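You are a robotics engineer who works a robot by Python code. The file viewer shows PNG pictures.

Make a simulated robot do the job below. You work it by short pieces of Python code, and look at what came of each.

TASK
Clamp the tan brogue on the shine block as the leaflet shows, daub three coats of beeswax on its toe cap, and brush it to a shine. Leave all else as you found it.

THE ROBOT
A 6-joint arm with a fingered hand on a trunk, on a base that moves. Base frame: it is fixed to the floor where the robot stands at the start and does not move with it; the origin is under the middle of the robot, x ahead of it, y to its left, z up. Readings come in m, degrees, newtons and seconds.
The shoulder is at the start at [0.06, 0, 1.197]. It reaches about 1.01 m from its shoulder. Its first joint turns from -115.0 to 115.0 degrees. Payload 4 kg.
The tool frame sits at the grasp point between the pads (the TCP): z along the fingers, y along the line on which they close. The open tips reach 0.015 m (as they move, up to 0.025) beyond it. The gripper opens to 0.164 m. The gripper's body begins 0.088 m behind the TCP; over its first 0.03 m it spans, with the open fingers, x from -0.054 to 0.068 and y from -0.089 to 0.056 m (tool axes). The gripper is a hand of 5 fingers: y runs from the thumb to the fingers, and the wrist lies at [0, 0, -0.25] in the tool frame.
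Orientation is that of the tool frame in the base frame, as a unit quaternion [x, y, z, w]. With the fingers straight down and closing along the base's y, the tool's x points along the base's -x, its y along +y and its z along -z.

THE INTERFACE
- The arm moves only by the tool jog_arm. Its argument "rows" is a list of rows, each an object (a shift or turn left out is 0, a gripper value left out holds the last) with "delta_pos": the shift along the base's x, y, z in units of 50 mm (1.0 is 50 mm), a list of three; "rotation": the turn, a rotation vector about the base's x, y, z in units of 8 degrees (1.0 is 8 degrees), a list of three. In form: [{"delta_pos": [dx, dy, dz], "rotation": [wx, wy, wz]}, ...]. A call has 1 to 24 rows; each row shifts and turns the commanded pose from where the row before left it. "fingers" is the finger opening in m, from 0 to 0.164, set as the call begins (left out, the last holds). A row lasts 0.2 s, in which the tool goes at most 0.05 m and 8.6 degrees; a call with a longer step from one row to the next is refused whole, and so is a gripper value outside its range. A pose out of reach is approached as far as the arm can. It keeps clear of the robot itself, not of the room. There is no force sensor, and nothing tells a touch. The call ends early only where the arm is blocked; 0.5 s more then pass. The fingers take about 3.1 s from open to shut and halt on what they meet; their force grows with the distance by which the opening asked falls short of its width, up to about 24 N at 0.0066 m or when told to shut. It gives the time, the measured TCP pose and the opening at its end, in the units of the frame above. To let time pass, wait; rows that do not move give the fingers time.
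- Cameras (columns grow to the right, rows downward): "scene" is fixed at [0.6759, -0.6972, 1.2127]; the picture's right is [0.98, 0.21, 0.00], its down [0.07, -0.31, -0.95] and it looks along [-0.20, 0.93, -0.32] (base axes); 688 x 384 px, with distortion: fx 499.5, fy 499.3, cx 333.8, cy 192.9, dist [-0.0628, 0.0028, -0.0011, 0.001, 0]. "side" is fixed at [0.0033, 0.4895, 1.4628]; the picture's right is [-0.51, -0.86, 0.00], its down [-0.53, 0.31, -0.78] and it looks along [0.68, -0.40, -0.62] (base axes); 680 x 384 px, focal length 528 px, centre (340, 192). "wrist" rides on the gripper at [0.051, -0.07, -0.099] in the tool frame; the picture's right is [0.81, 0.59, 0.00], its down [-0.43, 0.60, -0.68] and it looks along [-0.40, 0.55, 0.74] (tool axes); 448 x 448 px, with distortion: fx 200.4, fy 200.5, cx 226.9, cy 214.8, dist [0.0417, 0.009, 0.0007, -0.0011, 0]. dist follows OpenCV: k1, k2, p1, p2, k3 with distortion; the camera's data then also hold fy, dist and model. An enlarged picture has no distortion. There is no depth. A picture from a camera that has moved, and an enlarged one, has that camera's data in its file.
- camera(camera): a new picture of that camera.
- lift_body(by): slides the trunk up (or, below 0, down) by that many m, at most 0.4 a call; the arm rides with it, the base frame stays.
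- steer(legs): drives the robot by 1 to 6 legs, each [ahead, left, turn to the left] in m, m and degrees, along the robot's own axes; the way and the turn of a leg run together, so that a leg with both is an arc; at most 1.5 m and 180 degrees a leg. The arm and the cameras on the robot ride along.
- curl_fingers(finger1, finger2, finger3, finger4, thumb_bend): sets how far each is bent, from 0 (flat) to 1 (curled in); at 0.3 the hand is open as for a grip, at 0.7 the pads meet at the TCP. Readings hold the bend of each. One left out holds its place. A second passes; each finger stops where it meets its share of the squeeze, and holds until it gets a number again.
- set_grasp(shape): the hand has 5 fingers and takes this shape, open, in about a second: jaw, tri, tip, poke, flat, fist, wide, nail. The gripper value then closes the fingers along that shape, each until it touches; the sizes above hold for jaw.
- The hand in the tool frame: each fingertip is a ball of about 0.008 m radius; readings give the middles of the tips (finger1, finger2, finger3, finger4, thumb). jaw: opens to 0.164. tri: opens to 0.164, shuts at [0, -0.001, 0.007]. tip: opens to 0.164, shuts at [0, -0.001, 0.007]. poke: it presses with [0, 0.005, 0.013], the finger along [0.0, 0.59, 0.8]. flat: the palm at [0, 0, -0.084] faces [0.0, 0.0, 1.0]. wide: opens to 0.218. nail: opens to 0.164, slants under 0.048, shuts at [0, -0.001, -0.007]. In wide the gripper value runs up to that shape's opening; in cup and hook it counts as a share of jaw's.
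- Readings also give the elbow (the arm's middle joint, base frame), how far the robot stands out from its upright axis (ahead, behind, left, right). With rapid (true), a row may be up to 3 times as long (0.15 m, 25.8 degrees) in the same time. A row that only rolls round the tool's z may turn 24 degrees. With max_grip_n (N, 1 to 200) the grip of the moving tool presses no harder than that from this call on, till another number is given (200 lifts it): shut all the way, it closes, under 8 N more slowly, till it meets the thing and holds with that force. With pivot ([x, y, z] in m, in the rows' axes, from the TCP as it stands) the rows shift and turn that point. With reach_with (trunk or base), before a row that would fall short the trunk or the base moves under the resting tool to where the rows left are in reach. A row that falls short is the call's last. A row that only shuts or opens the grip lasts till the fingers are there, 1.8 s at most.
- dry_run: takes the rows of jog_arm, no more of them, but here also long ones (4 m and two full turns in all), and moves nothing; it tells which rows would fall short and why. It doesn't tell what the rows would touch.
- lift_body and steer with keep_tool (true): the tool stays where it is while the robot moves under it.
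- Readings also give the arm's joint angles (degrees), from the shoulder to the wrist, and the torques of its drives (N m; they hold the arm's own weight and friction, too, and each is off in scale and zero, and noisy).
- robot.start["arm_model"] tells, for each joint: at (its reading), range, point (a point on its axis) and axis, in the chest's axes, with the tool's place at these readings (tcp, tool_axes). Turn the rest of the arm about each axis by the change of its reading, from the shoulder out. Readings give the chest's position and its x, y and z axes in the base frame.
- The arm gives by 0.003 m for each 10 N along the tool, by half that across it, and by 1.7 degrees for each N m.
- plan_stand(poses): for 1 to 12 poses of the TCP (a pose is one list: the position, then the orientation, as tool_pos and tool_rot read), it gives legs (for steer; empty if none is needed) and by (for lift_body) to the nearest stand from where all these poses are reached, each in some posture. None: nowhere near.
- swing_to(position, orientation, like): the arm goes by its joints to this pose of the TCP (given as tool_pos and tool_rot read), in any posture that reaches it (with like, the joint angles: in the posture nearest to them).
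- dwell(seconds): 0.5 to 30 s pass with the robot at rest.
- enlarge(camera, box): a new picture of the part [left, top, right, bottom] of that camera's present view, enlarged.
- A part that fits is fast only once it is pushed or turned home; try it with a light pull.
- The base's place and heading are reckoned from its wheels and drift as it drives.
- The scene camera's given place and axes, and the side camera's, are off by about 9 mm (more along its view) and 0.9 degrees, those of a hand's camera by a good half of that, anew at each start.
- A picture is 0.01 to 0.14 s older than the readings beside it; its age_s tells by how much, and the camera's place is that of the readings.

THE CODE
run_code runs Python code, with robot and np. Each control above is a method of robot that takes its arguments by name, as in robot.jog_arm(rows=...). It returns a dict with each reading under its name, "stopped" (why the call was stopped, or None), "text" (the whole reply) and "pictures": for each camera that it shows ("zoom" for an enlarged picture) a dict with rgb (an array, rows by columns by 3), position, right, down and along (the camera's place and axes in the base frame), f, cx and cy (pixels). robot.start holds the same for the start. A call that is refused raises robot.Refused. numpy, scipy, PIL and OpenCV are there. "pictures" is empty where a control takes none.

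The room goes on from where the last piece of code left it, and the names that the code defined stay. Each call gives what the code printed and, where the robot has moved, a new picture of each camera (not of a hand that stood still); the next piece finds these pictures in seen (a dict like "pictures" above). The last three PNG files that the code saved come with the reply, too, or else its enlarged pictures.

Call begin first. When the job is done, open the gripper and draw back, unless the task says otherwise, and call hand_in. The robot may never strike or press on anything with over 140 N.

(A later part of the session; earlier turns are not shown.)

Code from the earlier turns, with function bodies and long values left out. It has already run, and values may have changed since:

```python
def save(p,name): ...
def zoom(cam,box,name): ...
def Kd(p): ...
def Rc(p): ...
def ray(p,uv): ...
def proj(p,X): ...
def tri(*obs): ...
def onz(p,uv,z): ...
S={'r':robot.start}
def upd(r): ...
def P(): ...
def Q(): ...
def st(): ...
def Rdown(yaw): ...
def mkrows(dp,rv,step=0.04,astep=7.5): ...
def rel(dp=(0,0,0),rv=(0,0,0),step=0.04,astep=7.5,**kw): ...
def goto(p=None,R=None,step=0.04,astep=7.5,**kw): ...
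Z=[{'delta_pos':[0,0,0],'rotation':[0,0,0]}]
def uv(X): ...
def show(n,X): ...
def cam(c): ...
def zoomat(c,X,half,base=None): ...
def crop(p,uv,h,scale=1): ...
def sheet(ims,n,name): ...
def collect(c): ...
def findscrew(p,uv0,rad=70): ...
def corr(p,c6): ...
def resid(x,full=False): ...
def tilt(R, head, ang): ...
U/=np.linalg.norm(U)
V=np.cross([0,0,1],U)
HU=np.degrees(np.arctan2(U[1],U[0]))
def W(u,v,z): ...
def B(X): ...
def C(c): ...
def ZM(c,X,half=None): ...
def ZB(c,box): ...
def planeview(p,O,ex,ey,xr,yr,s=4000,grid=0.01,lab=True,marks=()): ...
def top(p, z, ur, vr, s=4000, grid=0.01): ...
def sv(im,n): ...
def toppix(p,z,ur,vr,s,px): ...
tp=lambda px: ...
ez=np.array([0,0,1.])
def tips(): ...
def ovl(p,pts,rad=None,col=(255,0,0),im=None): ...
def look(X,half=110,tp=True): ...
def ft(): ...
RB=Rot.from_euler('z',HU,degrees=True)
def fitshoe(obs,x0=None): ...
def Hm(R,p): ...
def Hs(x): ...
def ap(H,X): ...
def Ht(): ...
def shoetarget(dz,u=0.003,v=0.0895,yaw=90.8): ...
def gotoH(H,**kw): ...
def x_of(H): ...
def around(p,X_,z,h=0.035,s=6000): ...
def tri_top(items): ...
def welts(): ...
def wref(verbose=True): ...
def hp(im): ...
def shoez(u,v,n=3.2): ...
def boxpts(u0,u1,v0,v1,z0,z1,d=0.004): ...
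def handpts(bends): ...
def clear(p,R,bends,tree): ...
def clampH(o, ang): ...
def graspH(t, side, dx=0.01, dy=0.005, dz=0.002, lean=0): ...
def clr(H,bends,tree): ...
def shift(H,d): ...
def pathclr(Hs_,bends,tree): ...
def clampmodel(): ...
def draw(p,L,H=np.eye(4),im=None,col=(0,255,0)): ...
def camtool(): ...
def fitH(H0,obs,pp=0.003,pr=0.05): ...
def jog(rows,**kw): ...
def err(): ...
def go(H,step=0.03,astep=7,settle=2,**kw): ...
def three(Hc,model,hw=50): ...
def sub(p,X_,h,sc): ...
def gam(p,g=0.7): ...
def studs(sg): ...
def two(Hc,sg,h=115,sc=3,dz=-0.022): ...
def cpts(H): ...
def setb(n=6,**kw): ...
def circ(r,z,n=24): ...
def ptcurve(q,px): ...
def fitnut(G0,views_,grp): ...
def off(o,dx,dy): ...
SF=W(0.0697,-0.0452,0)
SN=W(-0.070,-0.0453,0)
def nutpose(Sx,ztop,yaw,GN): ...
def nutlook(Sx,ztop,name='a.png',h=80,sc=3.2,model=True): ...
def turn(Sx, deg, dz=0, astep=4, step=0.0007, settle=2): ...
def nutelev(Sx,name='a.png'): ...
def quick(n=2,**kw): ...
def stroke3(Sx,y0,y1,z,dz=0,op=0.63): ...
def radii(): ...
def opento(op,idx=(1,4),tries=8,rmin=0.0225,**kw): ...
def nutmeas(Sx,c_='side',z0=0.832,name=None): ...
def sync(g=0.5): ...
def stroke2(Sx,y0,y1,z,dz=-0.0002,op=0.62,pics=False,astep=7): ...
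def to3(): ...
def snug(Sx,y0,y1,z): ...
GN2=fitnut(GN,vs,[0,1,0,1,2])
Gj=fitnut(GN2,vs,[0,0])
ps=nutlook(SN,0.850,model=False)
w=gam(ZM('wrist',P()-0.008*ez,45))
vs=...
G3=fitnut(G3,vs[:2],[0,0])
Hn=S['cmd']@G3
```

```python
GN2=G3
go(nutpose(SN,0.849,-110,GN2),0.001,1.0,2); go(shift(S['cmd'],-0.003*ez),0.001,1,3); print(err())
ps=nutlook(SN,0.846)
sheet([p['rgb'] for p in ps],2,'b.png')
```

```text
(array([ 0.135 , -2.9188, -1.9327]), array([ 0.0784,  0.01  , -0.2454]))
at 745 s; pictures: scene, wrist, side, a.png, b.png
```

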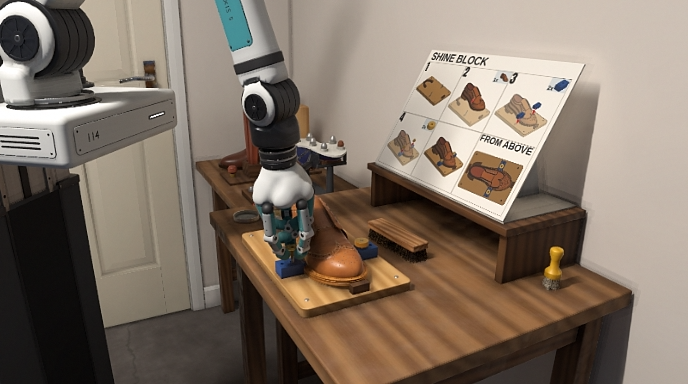

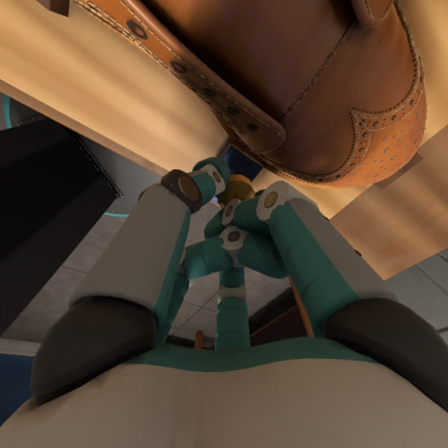

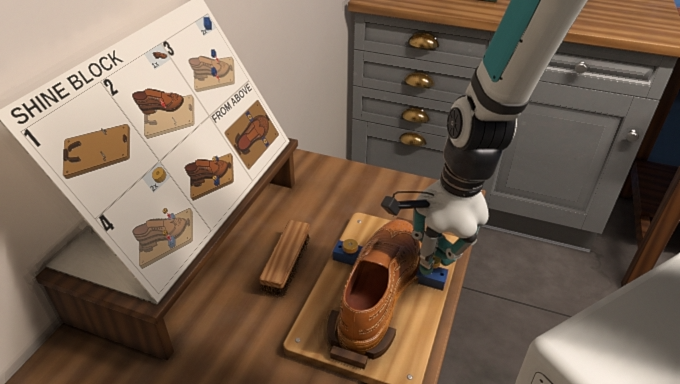

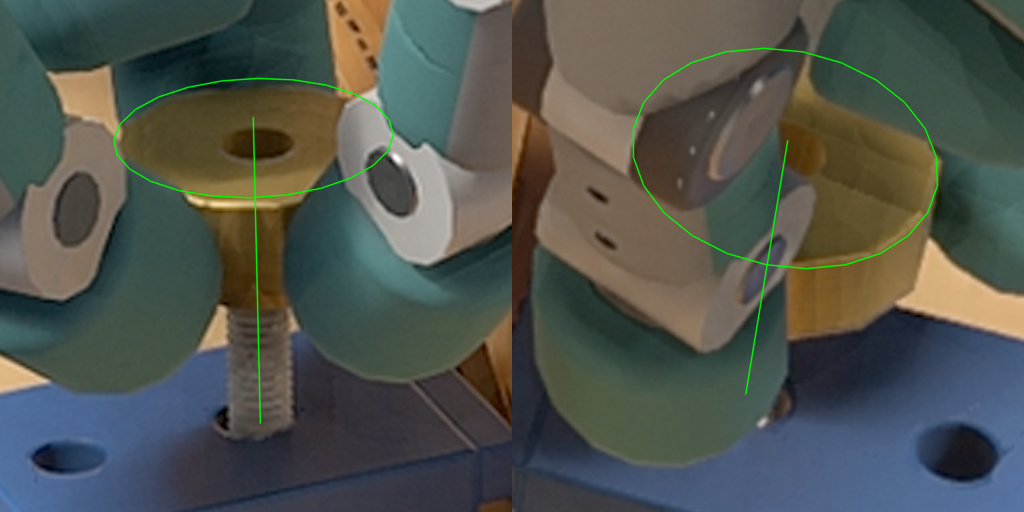

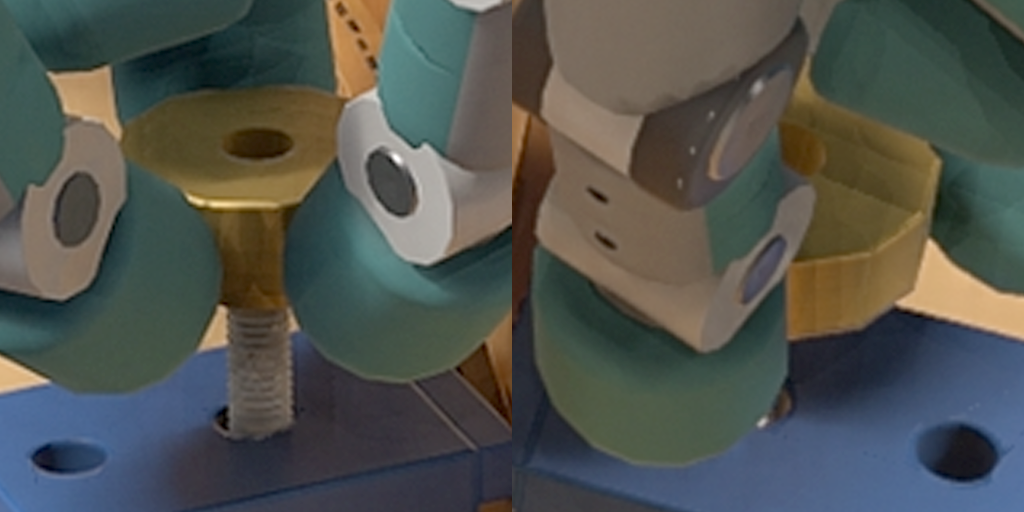

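```python
vs=[(ps[0],S['cmd'],off(dict(hole=(258,144),top=[(122,132),(160,99),(235,88),(300,89),(340,98),(160,182),(205,205),(282,208),(325,190)]),0,0)),
(ps[1],S['cmd'],off(dict(hole=(788,151),top=[(930,148),(940,168),(922,216),(868,251),(795,262)],bot=[(914,290),(862,328),(795,337)]),512,0))]
G3=fitnut(GN2,vs,[0,0]); Hn=S['cmd']@G3; bt=ap(Hn,np.array([0,0,-0.013])); print(B(Hn[:3,3]),RB.inv().apply(Hn[:3,2]),B(bt))
```

```text
rms 0.23338643445625507 r,h [0.0125 0.0091] nuis [0. 0. 0.]
in tool [0.002  0.0033 0.0082] axis [ 0.1276 -0.0649 -0.9897] tilt 8.22675678233933
[-0.0701 -0.0461  0.8456] [ 0.0259 -0.0165  0.9995] [-0.0704 -0.0459  0.8326]
at 745 s; pictures: none, as the robot has not moved
```

```python
go(shift(S['cmd'],0.0002*U+0.0007*V),0.001,1,3)
ps=nutlook(SN,0.8456,'a.png')
go(shift(S['cmd'],-0.004*ez),0.0006,1,3); print(err(),S['r']['joint torques'])
ps=nutlook(SN,0.8416,'b.png')
```

```text
(array([-0.3042, -0.5869, -0.4327]), array([ 0.0784,  0.01  , -0.2454])) [-0.52, -17.02, 0.36, -4.44, 0.06, 0.16, -0.15]
at 748 s; pictures: scene, wrist, side, a.png, b.png
```

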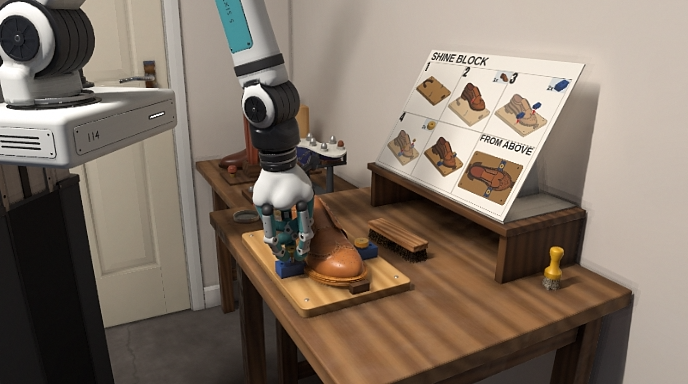

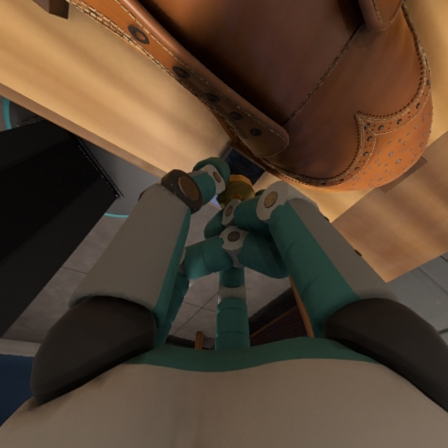

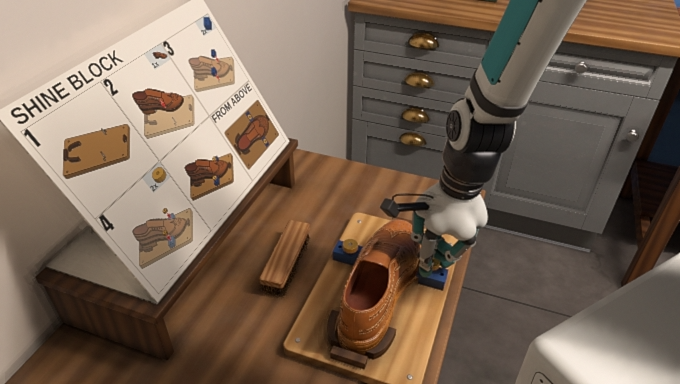

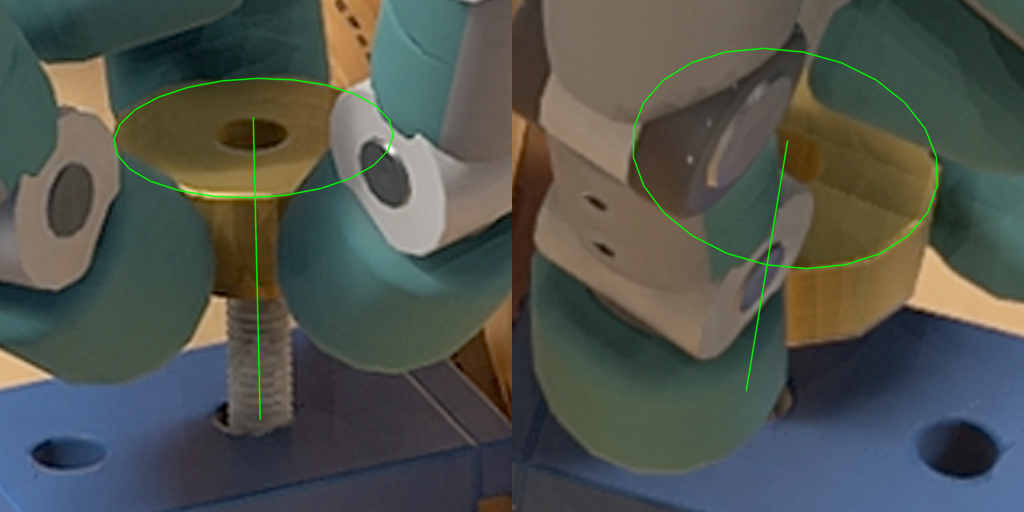

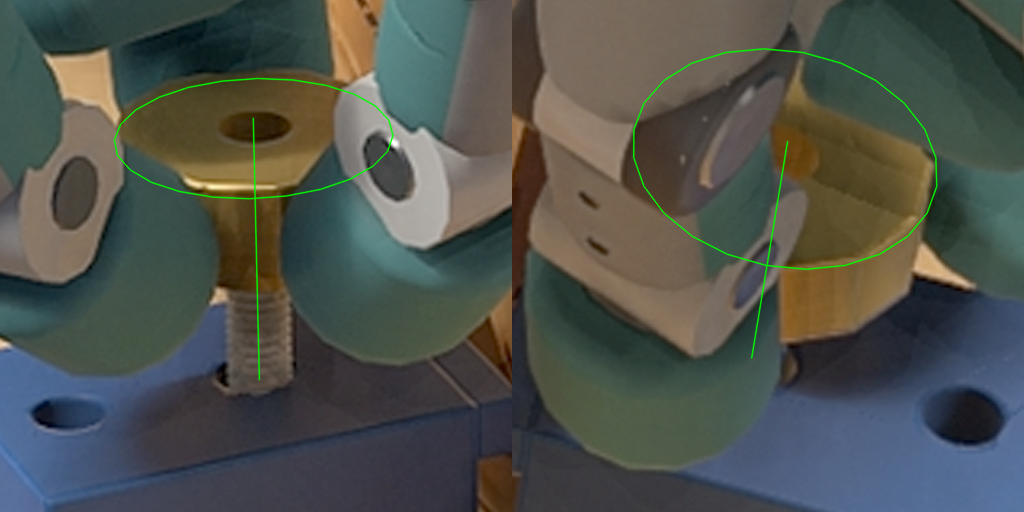

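```python
go(shift(S['cmd'],-0.0002*U-0.005*ez),0.0006,1,3); print(err(),S['r']['joint torques'])
ps=nutlook(SN,0.837,'b.png')
```

```text
(array([-1.336 , -0.3575, -1.2327]), array([ 0.0784,  0.01  , -0.2454])) [0.11, -17.13, 0.54, -4.25, 0.02, -0.03, -0.16]
at 751 s; pictures: scene, wrist, side, b.png
```

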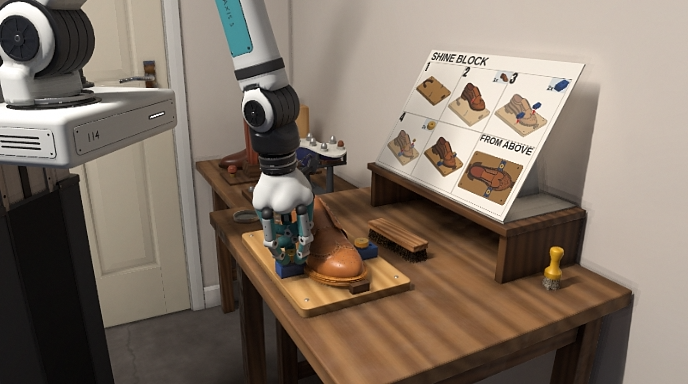

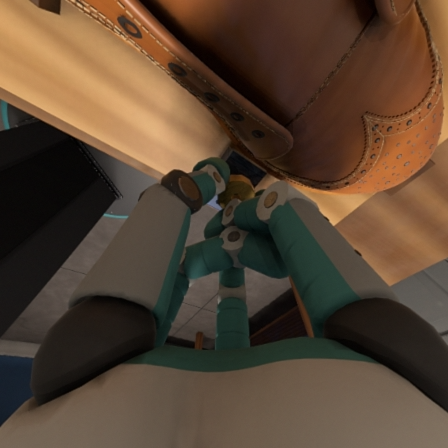

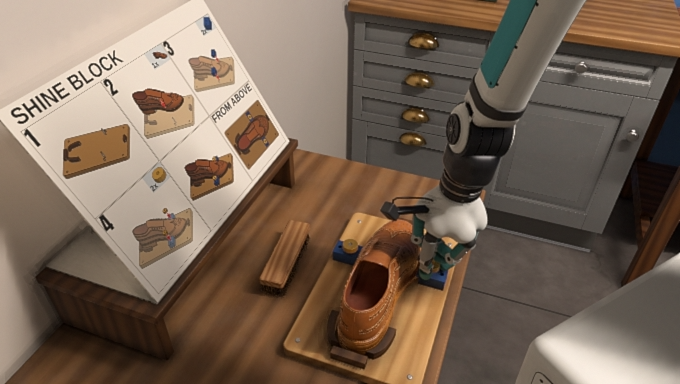

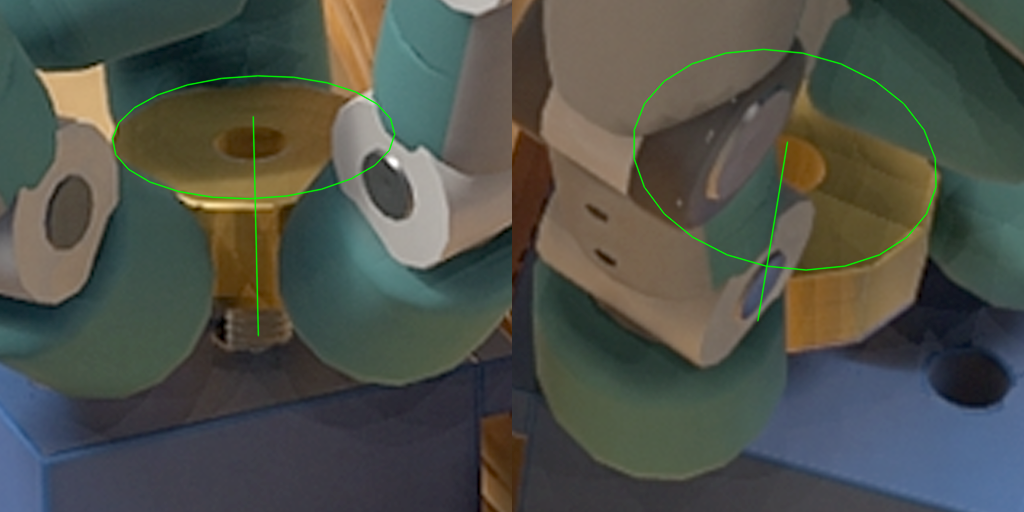

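```python
go(shift(S['cmd'],0.0003*U-0.004*ez),0.0006,1,3); print(err(),S['r']['joint torques'])
turn(SN,-20,0,astep=3); print(err(),S['r']['joint torques'])
turn(SN,0,0.0012)
print(opento(0.62,(1,2,4)))
go(shift(S['cmd'],0.02*ez),0.005); go(shift(S['cmd'],0.06*ez-0.005*U),0.015); sync()
nutelev(SN); print(nutmeas(SN))
```

```text
(array([ 1.0979, -2.0679, -1.4327]), array([-0.1401, -0.1402, -0.1285])) [-0.41, -15.58, 0.74, -3.89, 0.04, 0.13, -0.07]
(array([-1.6982, -1.1002, -0.9327]), array([ 0.1582, -0.0906, -0.1793])) [-0.74, -15.92, 0.64, -3.25, 0.0, 0.03, 0.06]
[0.0243 0.0251 0.0275]
{'z': np.float64(834.34), 'ph': np.float64(13.0), 'sd': np.float64(0.39), 'n': 57}
at 761 s; pictures: scene, wrist, side, a.png
```

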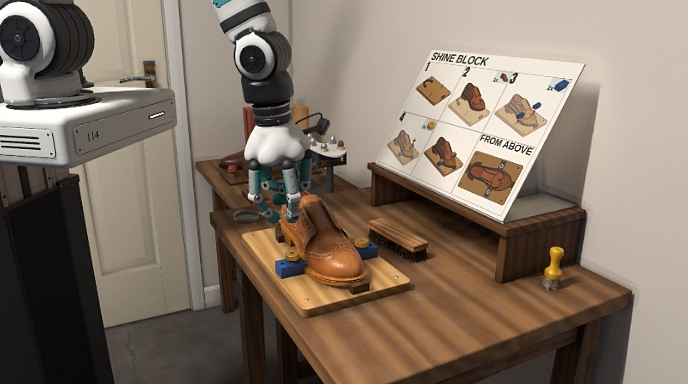

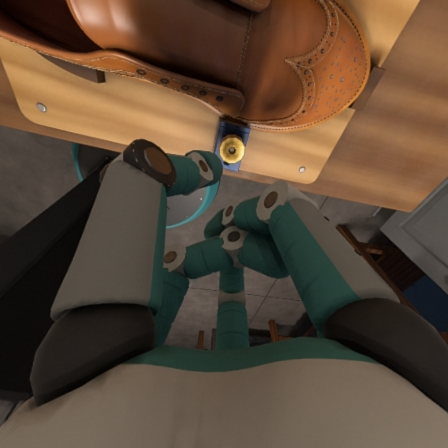

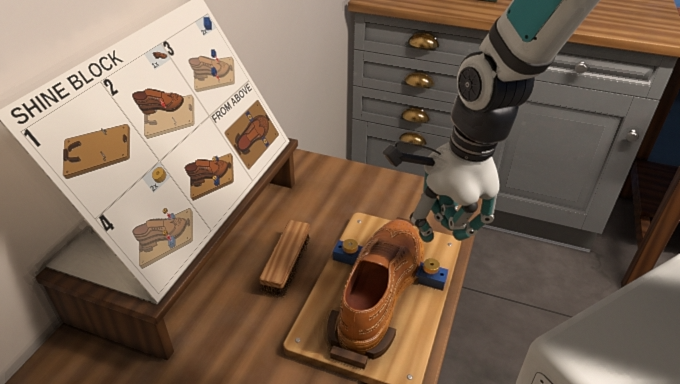

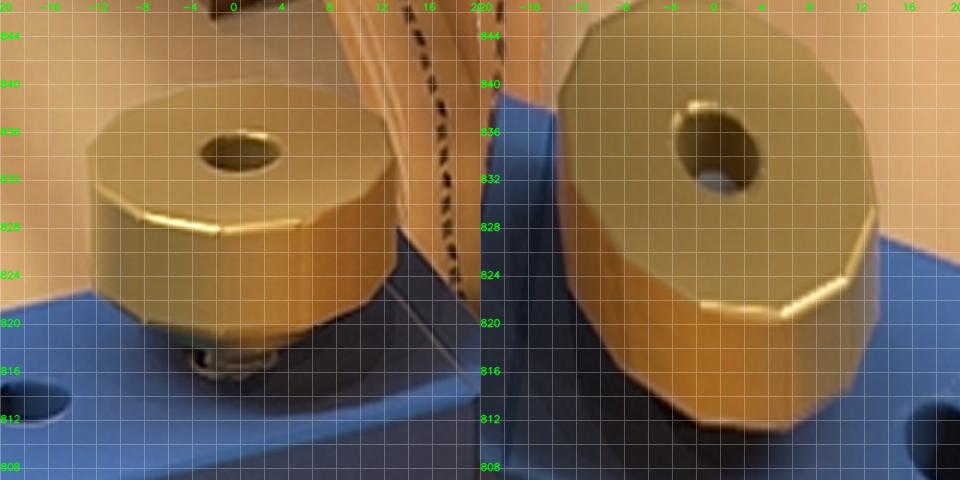

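```python
go(Hm(Rdown(HU-100),W(-0.075,-0.05,0.97)),0.02); go(Hm(Rdown(HU),W(-0.075,-0.05,0.97))); go(Hm(Rdown(HU+112),W(-0.075,-0.05,0.97))); sync()
def to2():
    setb(finger2=0.5,finger3=0.5,thumb_bend=0.5); setb(10,finger1=0.5); setb(finger1=0.5); setb(10,finger3=0.82); setb(finger3=0.82); setb(finger1=0.55,finger2=0.62,thumb_bend=0.62); ft()
to2(); jog(Z,max_grip_n=10)
go(Hm(Rdown(HU+112),SN+0.865*ez),0.015); sync(); st()
for i in range(2):
    stroke2(SN,112,27,0.8415,pics=True); print(nutmeas(SN),nutmeas(SN,'scene'))
ps=nutlook(SN,0.8338,'a.png')
```

```text
w 0.0238 bend [0.55, 0.62, 0.82, 1.0, 0.62]
[[ 0.0376 -0.0114  0.006 ]
 [ 0.014   0.0202  0.0063]
 [ 0.0066 -0.0095 -0.012 ]
 [ 0.0199  0.0063 -0.0477]
 [ 0.0005 -0.0252  0.0066]]
t 794.3 pos [0.4479, 0.0553, 0.8648] rot [-0.508, 0.861, -0.002, -0.001] w 0.0238 j [-8.1, 30.6, 0.0, 129.0, -0.5, 20.5, -142.5] bend [0.55, 0.62, 0.82, 1.0, 0.62]
e0 [-0.9 -0.2 -0.5] r [0.0207 0.0161] [0.0206 0.014 ] tq -17.05 [0.18, -0.59, -0.03] [-1.4 -0.8 -0.2] [-0.2 -0.1  0.2] open [0.0236 0.0264]
{'z': np.float64(834.1), 'ph': np.float64(26.0), 'sd': np.float64(0.22), 'n': 38} None
e0 [-0.3 -0.9  0.2] r [0.0198 0.0139] [0.0195 0.0139] tq -18.6 [0.26, -0.83, -0.09] [-1.4  0.1  1. ] [-0.2  0.6 -0.1] open [0.0247 0.0255]
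{'z': np.float64(833.87), 'ph': np.float64(3.0), 'sd': np.float64(0.23), 'n': 36} None
at 814 s; pictures: scene, wrist, side, b.png, a.png
```

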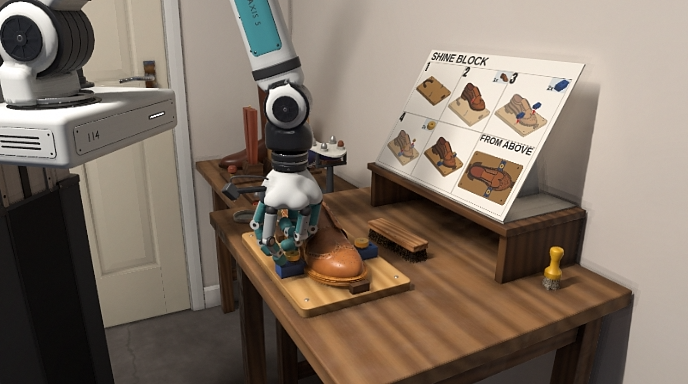

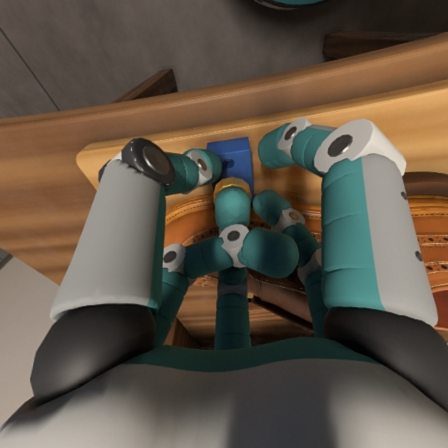

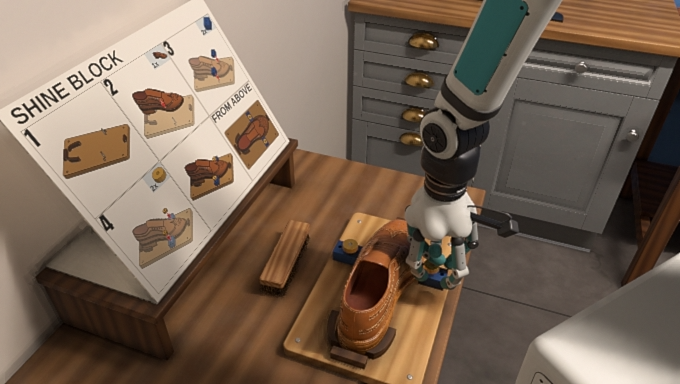

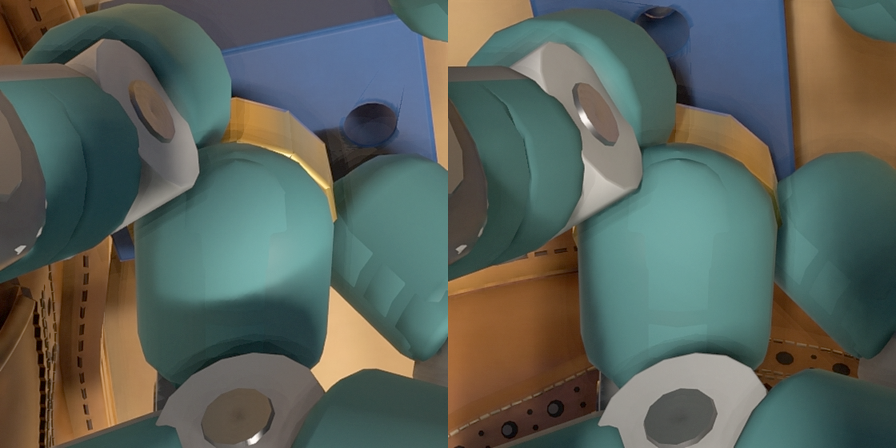

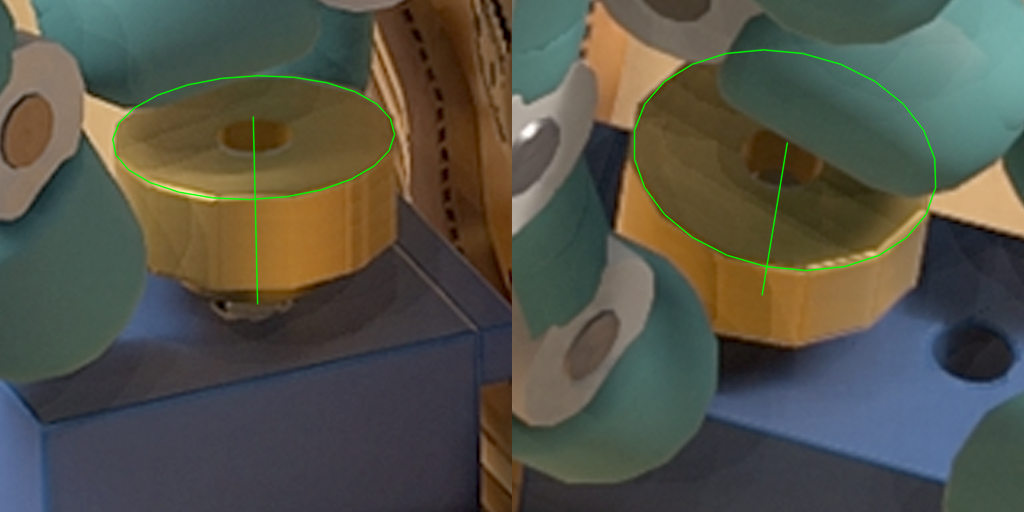

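```python
zl=833.87; still=0
for i in range(20):
    stroke2(SN,112,27,zl/1000+0.0073); m=nutmeas(SN); print(m)
    if m is None: break
    still=still+1 if zl-m['z']<0.07 else 0; zl=m['z']
    if still>=2: break
ps=nutlook(SN,0.8302,'a.png')
```

```text
e0 [ 0.2 -1.   0.7] r [0.0201 0.0146] [0.0214 0.0148] tq -18.63 [0.58, -1.21, -0.02] [-2.6 -0.4  0. ] [ 0.1  0.2 -0.2] open [0.0254 0.0234]
{'z': np.float64(833.77), 'ph': np.float64(6.0), 'sd': np.float64(0.27), 'n': 34}
e0 [ 0.7  0.2 -1.2] r [0.0216 0.0154] [0.0216 0.0146] tq -20.13 [0.26, -1.49, -0.04] [-2.8  0.1  1.2] [0.2 0.3 0. ] open [0.0253 0.024 ]
{'z': np.float64(833.4), 'ph': np.float64(13.0), 'sd': np.float64(0.27), 'n': 37}
e0 [-0.3  0.3  0.2] r [0.0199 0.0173] [0.0195 0.0163] tq -18.34 [0.08, -0.36, -0.05] [-1.7 -0.2  0.6] [-0.2  0.5 -0.1] open [0.0251 0.0248]
{'z': np.float64(833.3), 'ph': np.float64(13.0), 'sd': np.float64(0.26), 'n': 36}
e0 [-0.2  0.2 -1. ] r [0.02   0.0147] [0.0205 0.0139] tq -18.74 [0.46, -0.98, -0.16] [-4.   0.  -0.2] [0.  0.1 0.2] open [0.0281 0.0247]
{'z': np.float64(833.04), 'ph': np.float64(21.0), 'sd': np.float64(0.2), 'n': 38}
e0 [-0.6 -0.1  0.2] r [0.0194 0.0155] [0.0198 0.0154] tq -17.46 [0.29, -0.44, -0.17] [-2.6 -0.6  1.7] [-0.3  0.1  0.1] open [0.0202 0.0329]
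{'z': np.float64(832.79), 'ph': np.float64(27.0), 'sd': np.float64(0.21), 'n': 38}
e0 [ 1.  -0.   1.6] r [0.0203 0.0151] [0.0194 0.0143] tq -19.4 [0.33, -1.04, -0.06] [-3.6  1.5  1.9] [ 0.   0.4 -0. ] open [0.0281 0.0242]
{'z': np.float64(832.7), 'ph': np.float64(15.0), 'sd': np.float64(0.19), 'n': 34}
e0 [ 0.3 -0.6  0.7] r [0.0197 0.014 ] [0.0207 0.014 ] tq -18.52 [0.41, -0.91, -0.12] [-1.7  0.  -0.5] [-0.3 -0.1 -0.1] open [0.0257 0.0252]
{'z': np.float64(832.39), 'ph': np.float64(0.0), 'sd': np.float64(0.27), 'n': 37}
e0 [ 0.2 -1.   1.4] r [0.0195 0.0155] [0.0207 0.0143] tq -16.75 [0.26, -0.56, -0.11] [-2.1  0.5  1.3] [-0.1  0.1 -0.2] open [0.0248 0.0283]
{'z': np.float64(832.66), 'ph': np.float64(21.0), 'sd': np.float64(2.48), 'n': 41}
e0 [ 0.  -0.4  0.6] r [0.0199 0.0137] [0.0204 0.0137] tq -19.09 [0.29, -1.25, -0.14] [-2.9  0.9  0. ] [0.  0.5 0. ] open [0.0235 0.0279]
{'z': np.float64(832.0), 'ph': np.float64(6.0), 'sd': np.float64(0.31), 'n': 40}
e0 [-0.7 -1.1  0.3] r [0.0198 0.015 ] [0.0206 0.0144] tq -18.03 [0.29, -0.9, -0.14] [-2.4  0.5  0.1] [-0.2  0.2  0.1] open [0.0213 0.0281]
{'z': np.float64(831.71), 'ph': np.float64(13.0), 'sd': np.float64(0.37), 'n': 39}
e0 [0.1 0.5 0.6] r [0.0211 0.0156] [0.0199 0.0146] tq -17.3 [0.34, -0.74, -0.13] [-1.6 -0.6  1.1] [-0.1  0.   0.3] open [0.0269 0.0232]
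{'z': np.float64(831.56), 'ph': np.float64(15.0), 'sd': np.float64(0.27), 'n': 38}
e0 [1.1 0.1 1.1] r [0.0208 0.0168] [0.0204 0.0142] tq -18.53 [0.31, -0.6, -0.06] [-2.9 -0.3 -1.1] [ 0.1  0.2 -0.1] open [0.026  0.0247]
{'z': np.float64(831.36), 'ph': np.float64(13.0), 'sd': np.float64(0.34), 'n': 39}
e0 [ 0.7 -0.4 -2.2] r [0.02   0.0143] [0.0209 0.0143] tq -18.53 [0.5, -0.91, -0.06] [-2.9 -0.7  1. ] [ 0.2  0.2 -0. ] open [0.0209 0.0297]
{'z': np.float64(831.13), 'ph': np.float64(19.0), 'sd': np.float64(0.28), 'n': 45}
e0 [ 0.5 -0.   1.8] r [0.019  0.0165] [0.0204 0.0163] tq -17.37 [0.17, -0.52, -0.13] [-1.   0.4 -1.2] [ 0.1  0.2 -0.1] open [0.0196 0.0322]
{'z': np.float64(830.9), 'ph': np.float64(24.0), 'sd': np.float64(0.33), 'n': 44}
e0 [-0.6  1.4  1.1] r [0.0214 0.0169] [0.0212 0.0142] tq -19.54 [0.5, -1.11, -0.15] [-2.5 -1.8  1. ] [-0.1  0.2  0.1] open [0.0265 0.0249]
{'z': np.float64(830.66), 'ph': np.float64(25.0), 'sd': np.float64(0.36), 'n': 48}
e0 [-0.3 -1.  -1.5] r [0.0203 0.0149] [0.0217 0.0127] tq -19.16 [0.49, -0.9, -0.09] [-1.5 -1.   0.7] [0.  0.1 0.2] open [0.026  0.0244]
{'z': np.float64(830.56), 'ph': np.float64(2.0), 'sd': np.float64(0.35), 'n': 47}
e0 [-0.4 -0.   0.9] r [0.0195 0.0153] [0.0212 0.0143] tq -16.98 [0.64, -0.19, 0.03] [-2.8 -2.1 -0.8] [-0.2  0.4  0.4] open [0.0242 0.0259]
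{'z': np.float64(830.52), 'ph': np.float64(1.0), 'sd': np.float64(0.39), 'n': 48}
e0 [ 0.5  0.3 -0.6] r [0.0194 0.0168] [0.0204 0.0161] tq -17.6 [0.37, -0.17, -0.03] [-0.9 -1.4 -0.4] [-0.   0.4  0.3] open [0.0209 0.032 ]
{'z': np.float64(830.55), 'ph': np.float64(1.0), 'sd': np.float64(0.31), 'n': 37}
at 1009 s; pictures: scene, wrist, side, a.png
```

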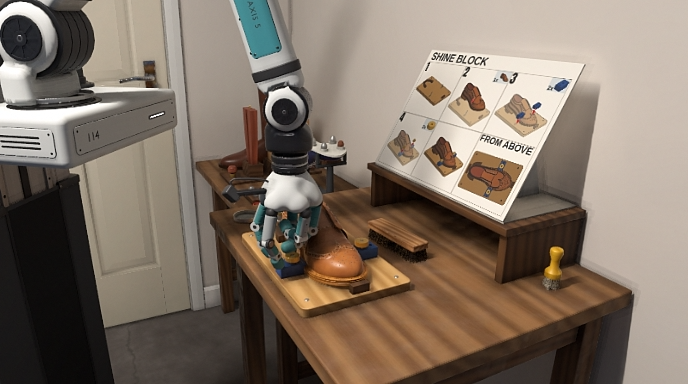

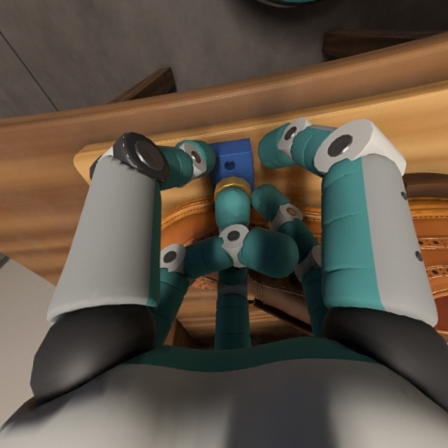

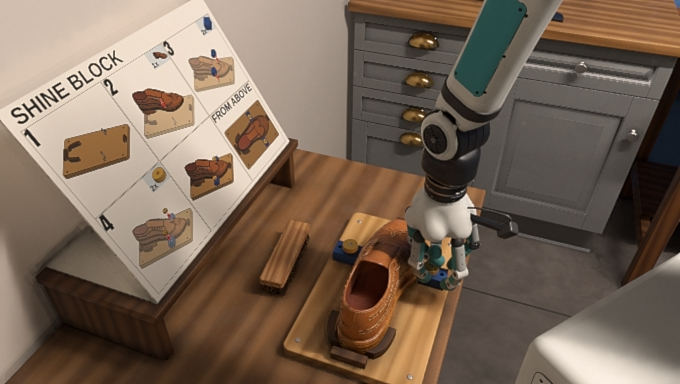

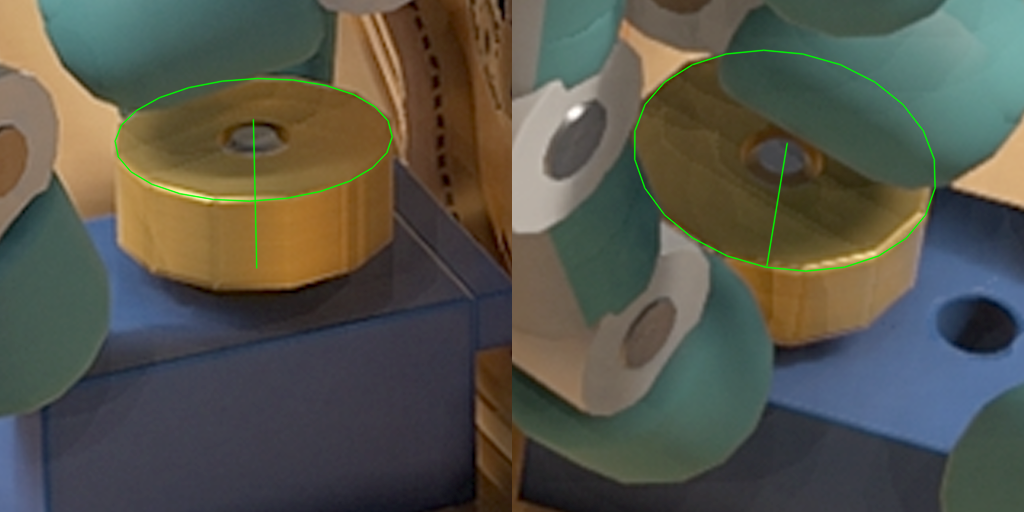

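```python
print(opento(0.615)); jog(Z,max_grip_n=24)
stroke2(SN,112,50,0.837,astep=4); print(opento(0.615))
go(shift(S['cmd'],0.02*ez),0.005); go(shift(S['cmd'],0.07*ez-0.005*U),0.02); sync(); print(nutmeas(SN))
to3()
go(Hm(Rdown(HU+128),SN+0.9*ez),0.02)
snug(SN,128,100,0.8375)
nutelev(SN)
```

```text
[0.0286 0.0271]
e0 [0.1 0.4 0.6] r [0.0208 0.0117] [0.0226 0.0059] tq -12.32 [1.24, 0.99, 0.08] [-0.3 -5.7  5.6] [-0.7 -0.3  0.3] open [0.0248 0.0238]
[0.0265 0.0259]
{'z': np.float64(830.46), 'ph': np.float64(20.0), 'sd': np.float64(0.45), 'n': 54}
w 0.0253 bend [0.85, 0.62, 0.62, 1.0, 0.62]
[[-0.013   0.0042 -0.0187]
 [ 0.0154  0.0198  0.0073]
 [-0.0145  0.0194  0.0064]
 [ 0.0203  0.0065 -0.0475]
 [-0.0001 -0.0243  0.0063]]
e0 [-0.1 -0.2 -0.3]
[0.0137 0.0195 0.0207 0.0213 0.0133] [-0.0187  0.0105  0.0107 -0.0475  0.01  ] [-1.6, -13.95, 0.56, -0.44, 0.17, 1.34, -0.07]
[-1.12, -13.22, 0.86, -0.36, 0.18, 1.67, -0.09] [-0.  -0.3  0.5] [0.0189 0.0205 0.0133]
[-0.74, -13.77, 0.61, 0.96, 0.31, 2.27, -0.09] [-0.2 -0.3  0.4] [0.0204 0.0208 0.0133]
[-0.96, -12.86, 0.56, 0.8, 0.27, 2.29, 0.02] [-0.1 -0.3  0.8] [0.0205 0.0202 0.0133]
[-1.92, -13.69, 0.72, 1.26, 0.39, 2.32, 0.04] [-0.3 -0.2  0.4] [0.0194 0.0202 0.0133]
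[0.0212 0.0207 0.03  ]
{'z': np.float64(830.46), 'ph': np.float64(14.0), 'sd': np.float64(0.43), 'n': 54}
at 1062 s; pictures: scene, wrist, side, a.png
```

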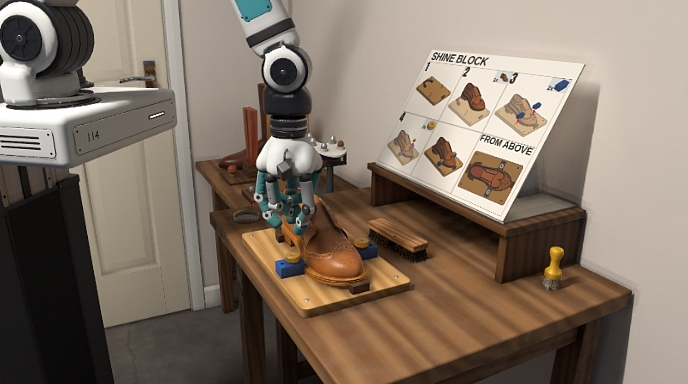

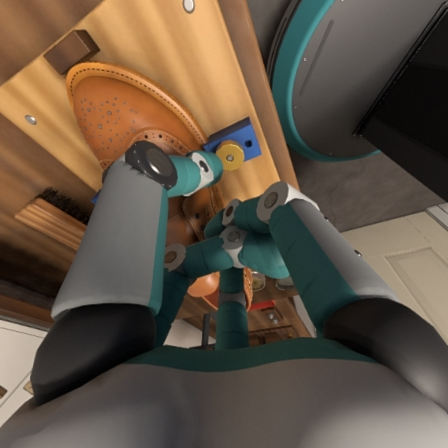

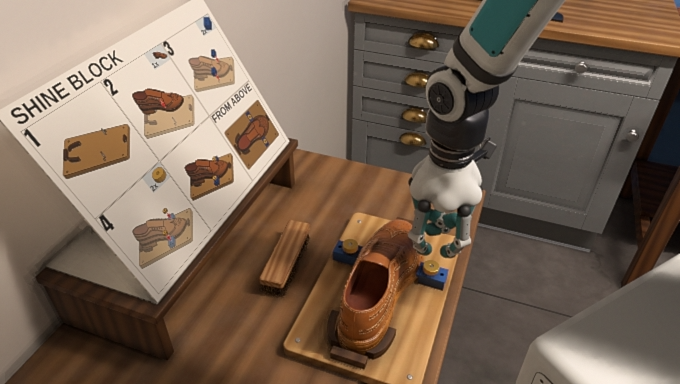

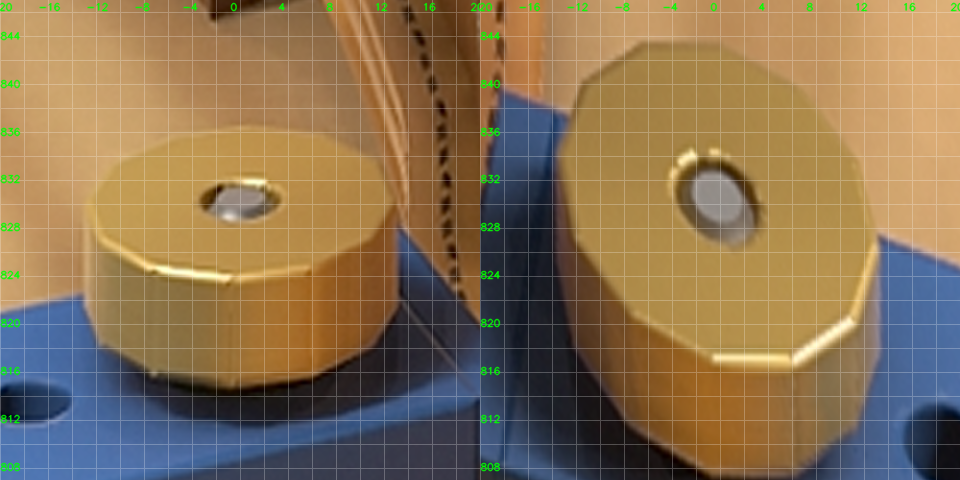

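```python
def opento(op,idx=(1,4),tries=4,rmin=0.0225,**kw):
    names=['finger1','finger2','finger3','finger4','thumb_bend']
    for rep in range(3):
        upd(robot.curl_fingers(**{names[i]:op for i in idx}))
        for k in range(tries):
            upd(robot.dwell(seconds=0.5)); r_=radii()[list(idx)]
            if r_.min()>rmin and r_.max()<0.031: return r_.round(4)
    return radii()[list(idx)].round(4)
def snug(Sx,y0,y1,z,oy=0.0,num=0.78):
    R=Rdown(HU+y0); o=-R.apply([0,oy,0])
    sync(0.4); go(Hm(R,Sx+o+(z+0.02)*ez),0.015); sync(0.4); go(Hm(R,Sx+o+z*ez),0.004); print('e0',err()[0].round(1))
    quick(3,finger2=num,finger3=num,thumb_bend=num); print(radii().round(4),np.array(S['r']['fingertips'])[:,2],S['r']['joint torques'])
    for k in range(3):
        turn(Sx,(y1-y0)/3,0,astep=3.5,settle=0); print(S['r']['joint torques'],err()[0].round(1),err()[1].round(1),radii()[[1,2,4]].round(4))
    print(opento(0.62,(1,2,4)))
    go(shift(S['cmd'],0.02*ez),0.005); go(shift(S['cmd'],0.04*ez),0.015); print(nutmeas(Sx))
for i in range(3): snug(SN,130,98,0.8345,0.001)
nutelev(SN)
```

```text
e0 [-0.1  0.8  1.1]
[0.0137 0.019  0.021  0.0213 0.014 ] [-0.0187  0.0072  0.0079 -0.0475  0.0081] [-1.81, -15.59, 0.62, -1.04, 0.19, 1.39, -0.17]
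[-1.13, -14.63, 0.72, -0.51, -0.02, 1.71, -0.06] [ 1.3 -2.3  1.7] [-0.1 -0.7  0.2] [0.0206 0.0217 0.014 ]
[-0.71, -15.45, 0.39, 0.45, 0.13, 1.86, -0.04] [ 2.4 -2.3  1.2] [-0.4 -0.5  0.5] [0.0204 0.0205 0.013 ]
[-2.11, -15.06, 0.29, 1.05, 0.39, 2.15, -0.05] [ 2.8 -1.8  1.5] [-0.5 -0.7  0.7] [0.0206 0.0202 0.013 ]
[0.0239 0.0243 0.0254]
{'z': np.float64(830.47), 'ph': np.float64(13.0), 'sd': np.float64(0.43), 'n': 53}
e0 [-0.5 -1.2  0.4]
[0.0137 0.0181 0.0214 0.0213 0.0179] [-0.0187  0.0073  0.0088 -0.0475  0.0104] [-1.33, -16.41, 0.29, -3.47, 0.08, 0.36, -0.12]
[-1.49, -17.44, 0.06, -3.57, 0.26, 0.14, -0.19] [-0.3 -1.6  0.5] [-0.4 -0.2 -0.3] [0.0172 0.02   0.0159]
[-1.04, -17.01, 0.14, -2.82, 0.24, 0.57, -0.12] [-0.1 -0.8  0.6] [-0.1 -0.1  0.1] [0.0181 0.0195 0.0159]
[-0.9, -17.04, 0.82, -1.87, 0.25, 1.19, 0.04] [ 1.2 -0.4  0.5] [-0.1  0.   0.4] [0.0181 0.0193 0.0159]
[0.0241 0.0241 0.0252]
{'z': np.float64(830.48), 'ph': np.float64(13.0), 'sd': np.float64(0.46), 'n': 50}
e0 [-0.5  0.1  0.3]
[0.0137 0.0188 0.0218 0.0213 0.0176] [-0.0187  0.0068  0.0068 -0.0475  0.01  ] [-2.62, -16.23, 0.23, -3.53, 0.29, 0.17, -0.2]
[-0.31, -16.4, 0.51, -3.69, 0.22, 0.22, -0.09] [ 1.4 -0.9  0.7] [-0.2 -0.2  0.3] [0.018  0.0203 0.0173]
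[-1.05, -17.39, 0.74, -2.78, 0.17, 0.64, -0.02] [ 2.  -0.6  0.5] [ 0.1 -0.4  0.2] [0.0188 0.0196 0.0159]
[-1.19, -17.09, 0.69, -2.79, 0.24, 0.86, -0.05] [ 2.2 -0.8  1.1] [-0.2 -0.2  0.4] [0.0194 0.0182 0.0159]
[0.0242 0.025  0.0243]
{'z': np.float64(830.46), 'ph': np.float64(13.0), 'sd': np.float64(0.56), 'n': 51}
at 1102 s; pictures: scene, wrist, side, a.png
```

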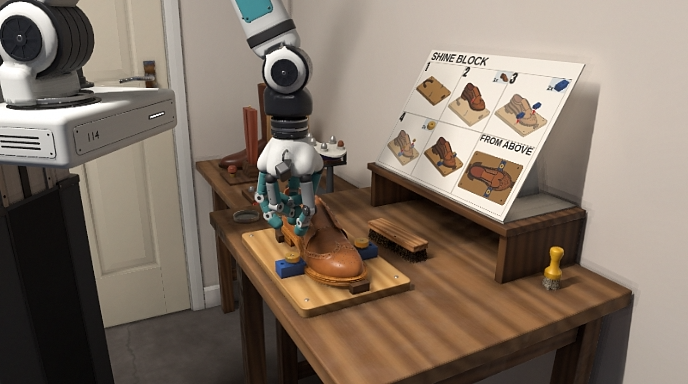

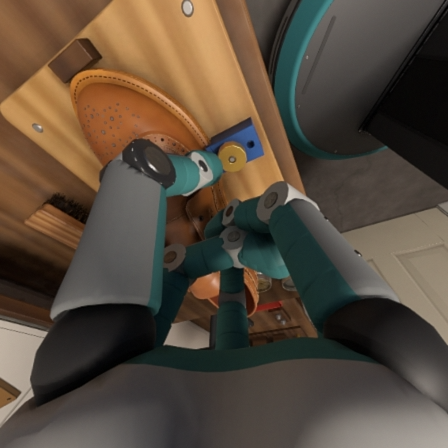

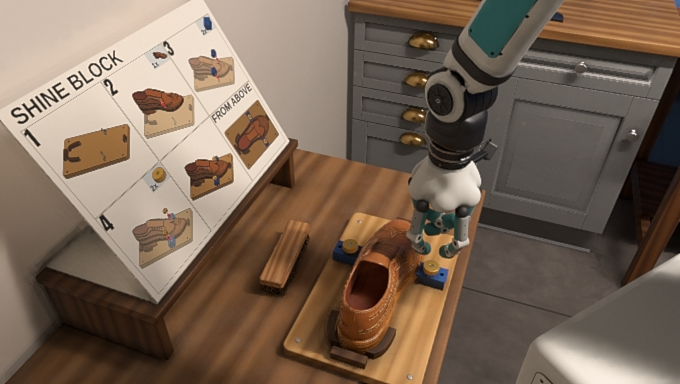

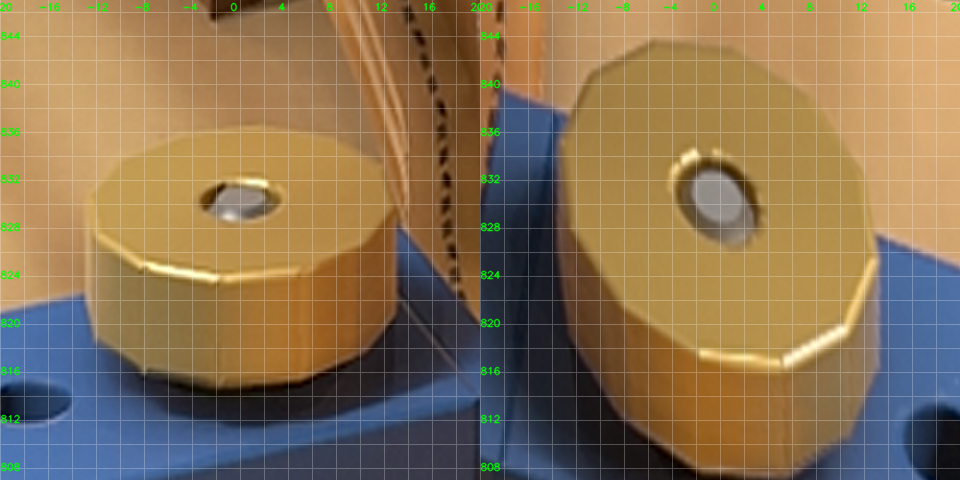

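```python
def azi(): f=np.array(S['r']['fingertips']); return (np.degrees(np.arctan2(f[:,1],f[:,0]))-np.array([-18,54,126,-162,-90])).round(0)[[1,2,4]]
def snug(Sx,y0,y1,z,oy=0.0,num=0.78,n=4):
    R=Rdown(HU+y0); o=-R.apply([0,oy,0])
    sync(0.4); go(Hm(R,Sx+o+(z+0.02)*ez),0.015); sync(0.4); go(Hm(R,Sx+o+z*ez),0.004); print('e0',err()[0].round(1))
    quick(3,finger2=num,finger3=num,thumb_bend=num); print(radii().round(4),azi(),np.array(S['r']['fingertips'])[:,2],S['r']['joint torques'])
    for k in range(n):
        turn(Sx,(y1-y0)/n,0,astep=3.5,settle=0); print(S['r']['joint torques'],err()[0].round(1),err()[1].round(1),radii()[[1,2,4]].round(4),azi())
    print(opento(0.62,(1,2,4)))
    go(shift(S['cmd'],0.02*ez),0.005); go(shift(S['cmd'],0.04*ez),0.015); print(nutmeas(Sx))
go(shift(S['cmd'],0.07*ez),0.02); go(Hm(Rdown(HU+20),W(0.0,-0.06,0.98))); go(Hm(Rdown(HU-62),W(0.07,-0.045,0.96))); go(Hm(Rdown(HU-62),SF+0.9*ez),0.02)
for i in range(2): snug(SF,-62,-90,0.835,0.001)
```

```text
e0 [1.2 0.9 0.1]
[0.0137 0.0192 0.0205 0.0213 0.0171] [ 1. -2. -2.] [-0.0187  0.0075  0.0077 -0.0475  0.0101] [0.33, -20.96, 1.03, -4.77, -0.29, 0.11, -0.11]
[0.59, -21.66, 0.75, -5.77, -0.02, 0.29, -0.08] [-0.3  1.4  1.2] [0.3 0.2 0.1] [0.0193 0.0198 0.0159] [-3. -6. -1.]
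[0.15, -21.87, 1.0, -6.09, 0.06, -0.08, -0.04] [-0.5  1.3  1. ] [0.1 0.1 0.1] [0.0193 0.0206 0.017 ] [-9. -7.  3.]
[0.46, -22.57, 0.28, -7.7, 0.02, -0.47, -0.01] [-0.7  1.4  0.7] [ 0.1  0.1 -0.3] [0.0195 0.0196 0.0155] [-13.  -8.  -1.]
[0.49, -22.86, 1.05, -6.49, -0.04, -0.27, -0.15] [-0.8  1.7  0.7] [ 0.1 -0.   0.1] [0.0193 0.0196 0.0155] [-16.  -8.  -1.]
[0.0241 0.0243 0.025 ]
{'z': np.float64(830.48), 'ph': np.float64(9.0), 'sd': np.float64(0.24), 'n': 69}
e0 [-0.  -0.6  1. ]
[0.0137 0.0222 0.0198 0.0213 0.0139] [ 2. -4.  1.] [-0.0187  0.0065  0.0068 -0.0475  0.0072] [1.1, -21.49, 0.52, -7.63, -0.28, -1.18, -0.03]
[0.51, -21.91, 0.43, -7.12, -0.34, -1.25, -0.02] [-2.7  1.8  0.8] [0.1 0.1 0. ] [0.0211 0.0198 0.0139] [-1. -4.  1.]
[2.89, -22.12, 1.19, -8.2, -0.74, -0.99, -0.07] [-2.7  2.   1.6] [0.2 0.2 0.1] [0.0225 0.0198 0.0139] [-3. -4.  1.]
[2.6, -22.57, 0.69, -8.13, -0.62, -0.96, 0.0] [-3.1  1.7  1.4] [0.2 0.3 0.2] [0.0223 0.0193 0.0139] [ -8. -10.   1.]
[2.18, -23.03, 0.39, -7.91, -0.79, -0.64, 0.04] [-3.   2.2  1.3] [0.2 0.2 0.4] [0.0214 0.0191 0.0129] [-11. -14.   0.]
[0.025  0.0243 0.024 ]
{'z': np.float64(830.48), 'ph': np.float64(9.0), 'sd': np.float64(0.23), 'n': 69}
at 1138 s; pictures: scene, wrist, side, 1663_zoom.png, 1677_zoom.png
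```

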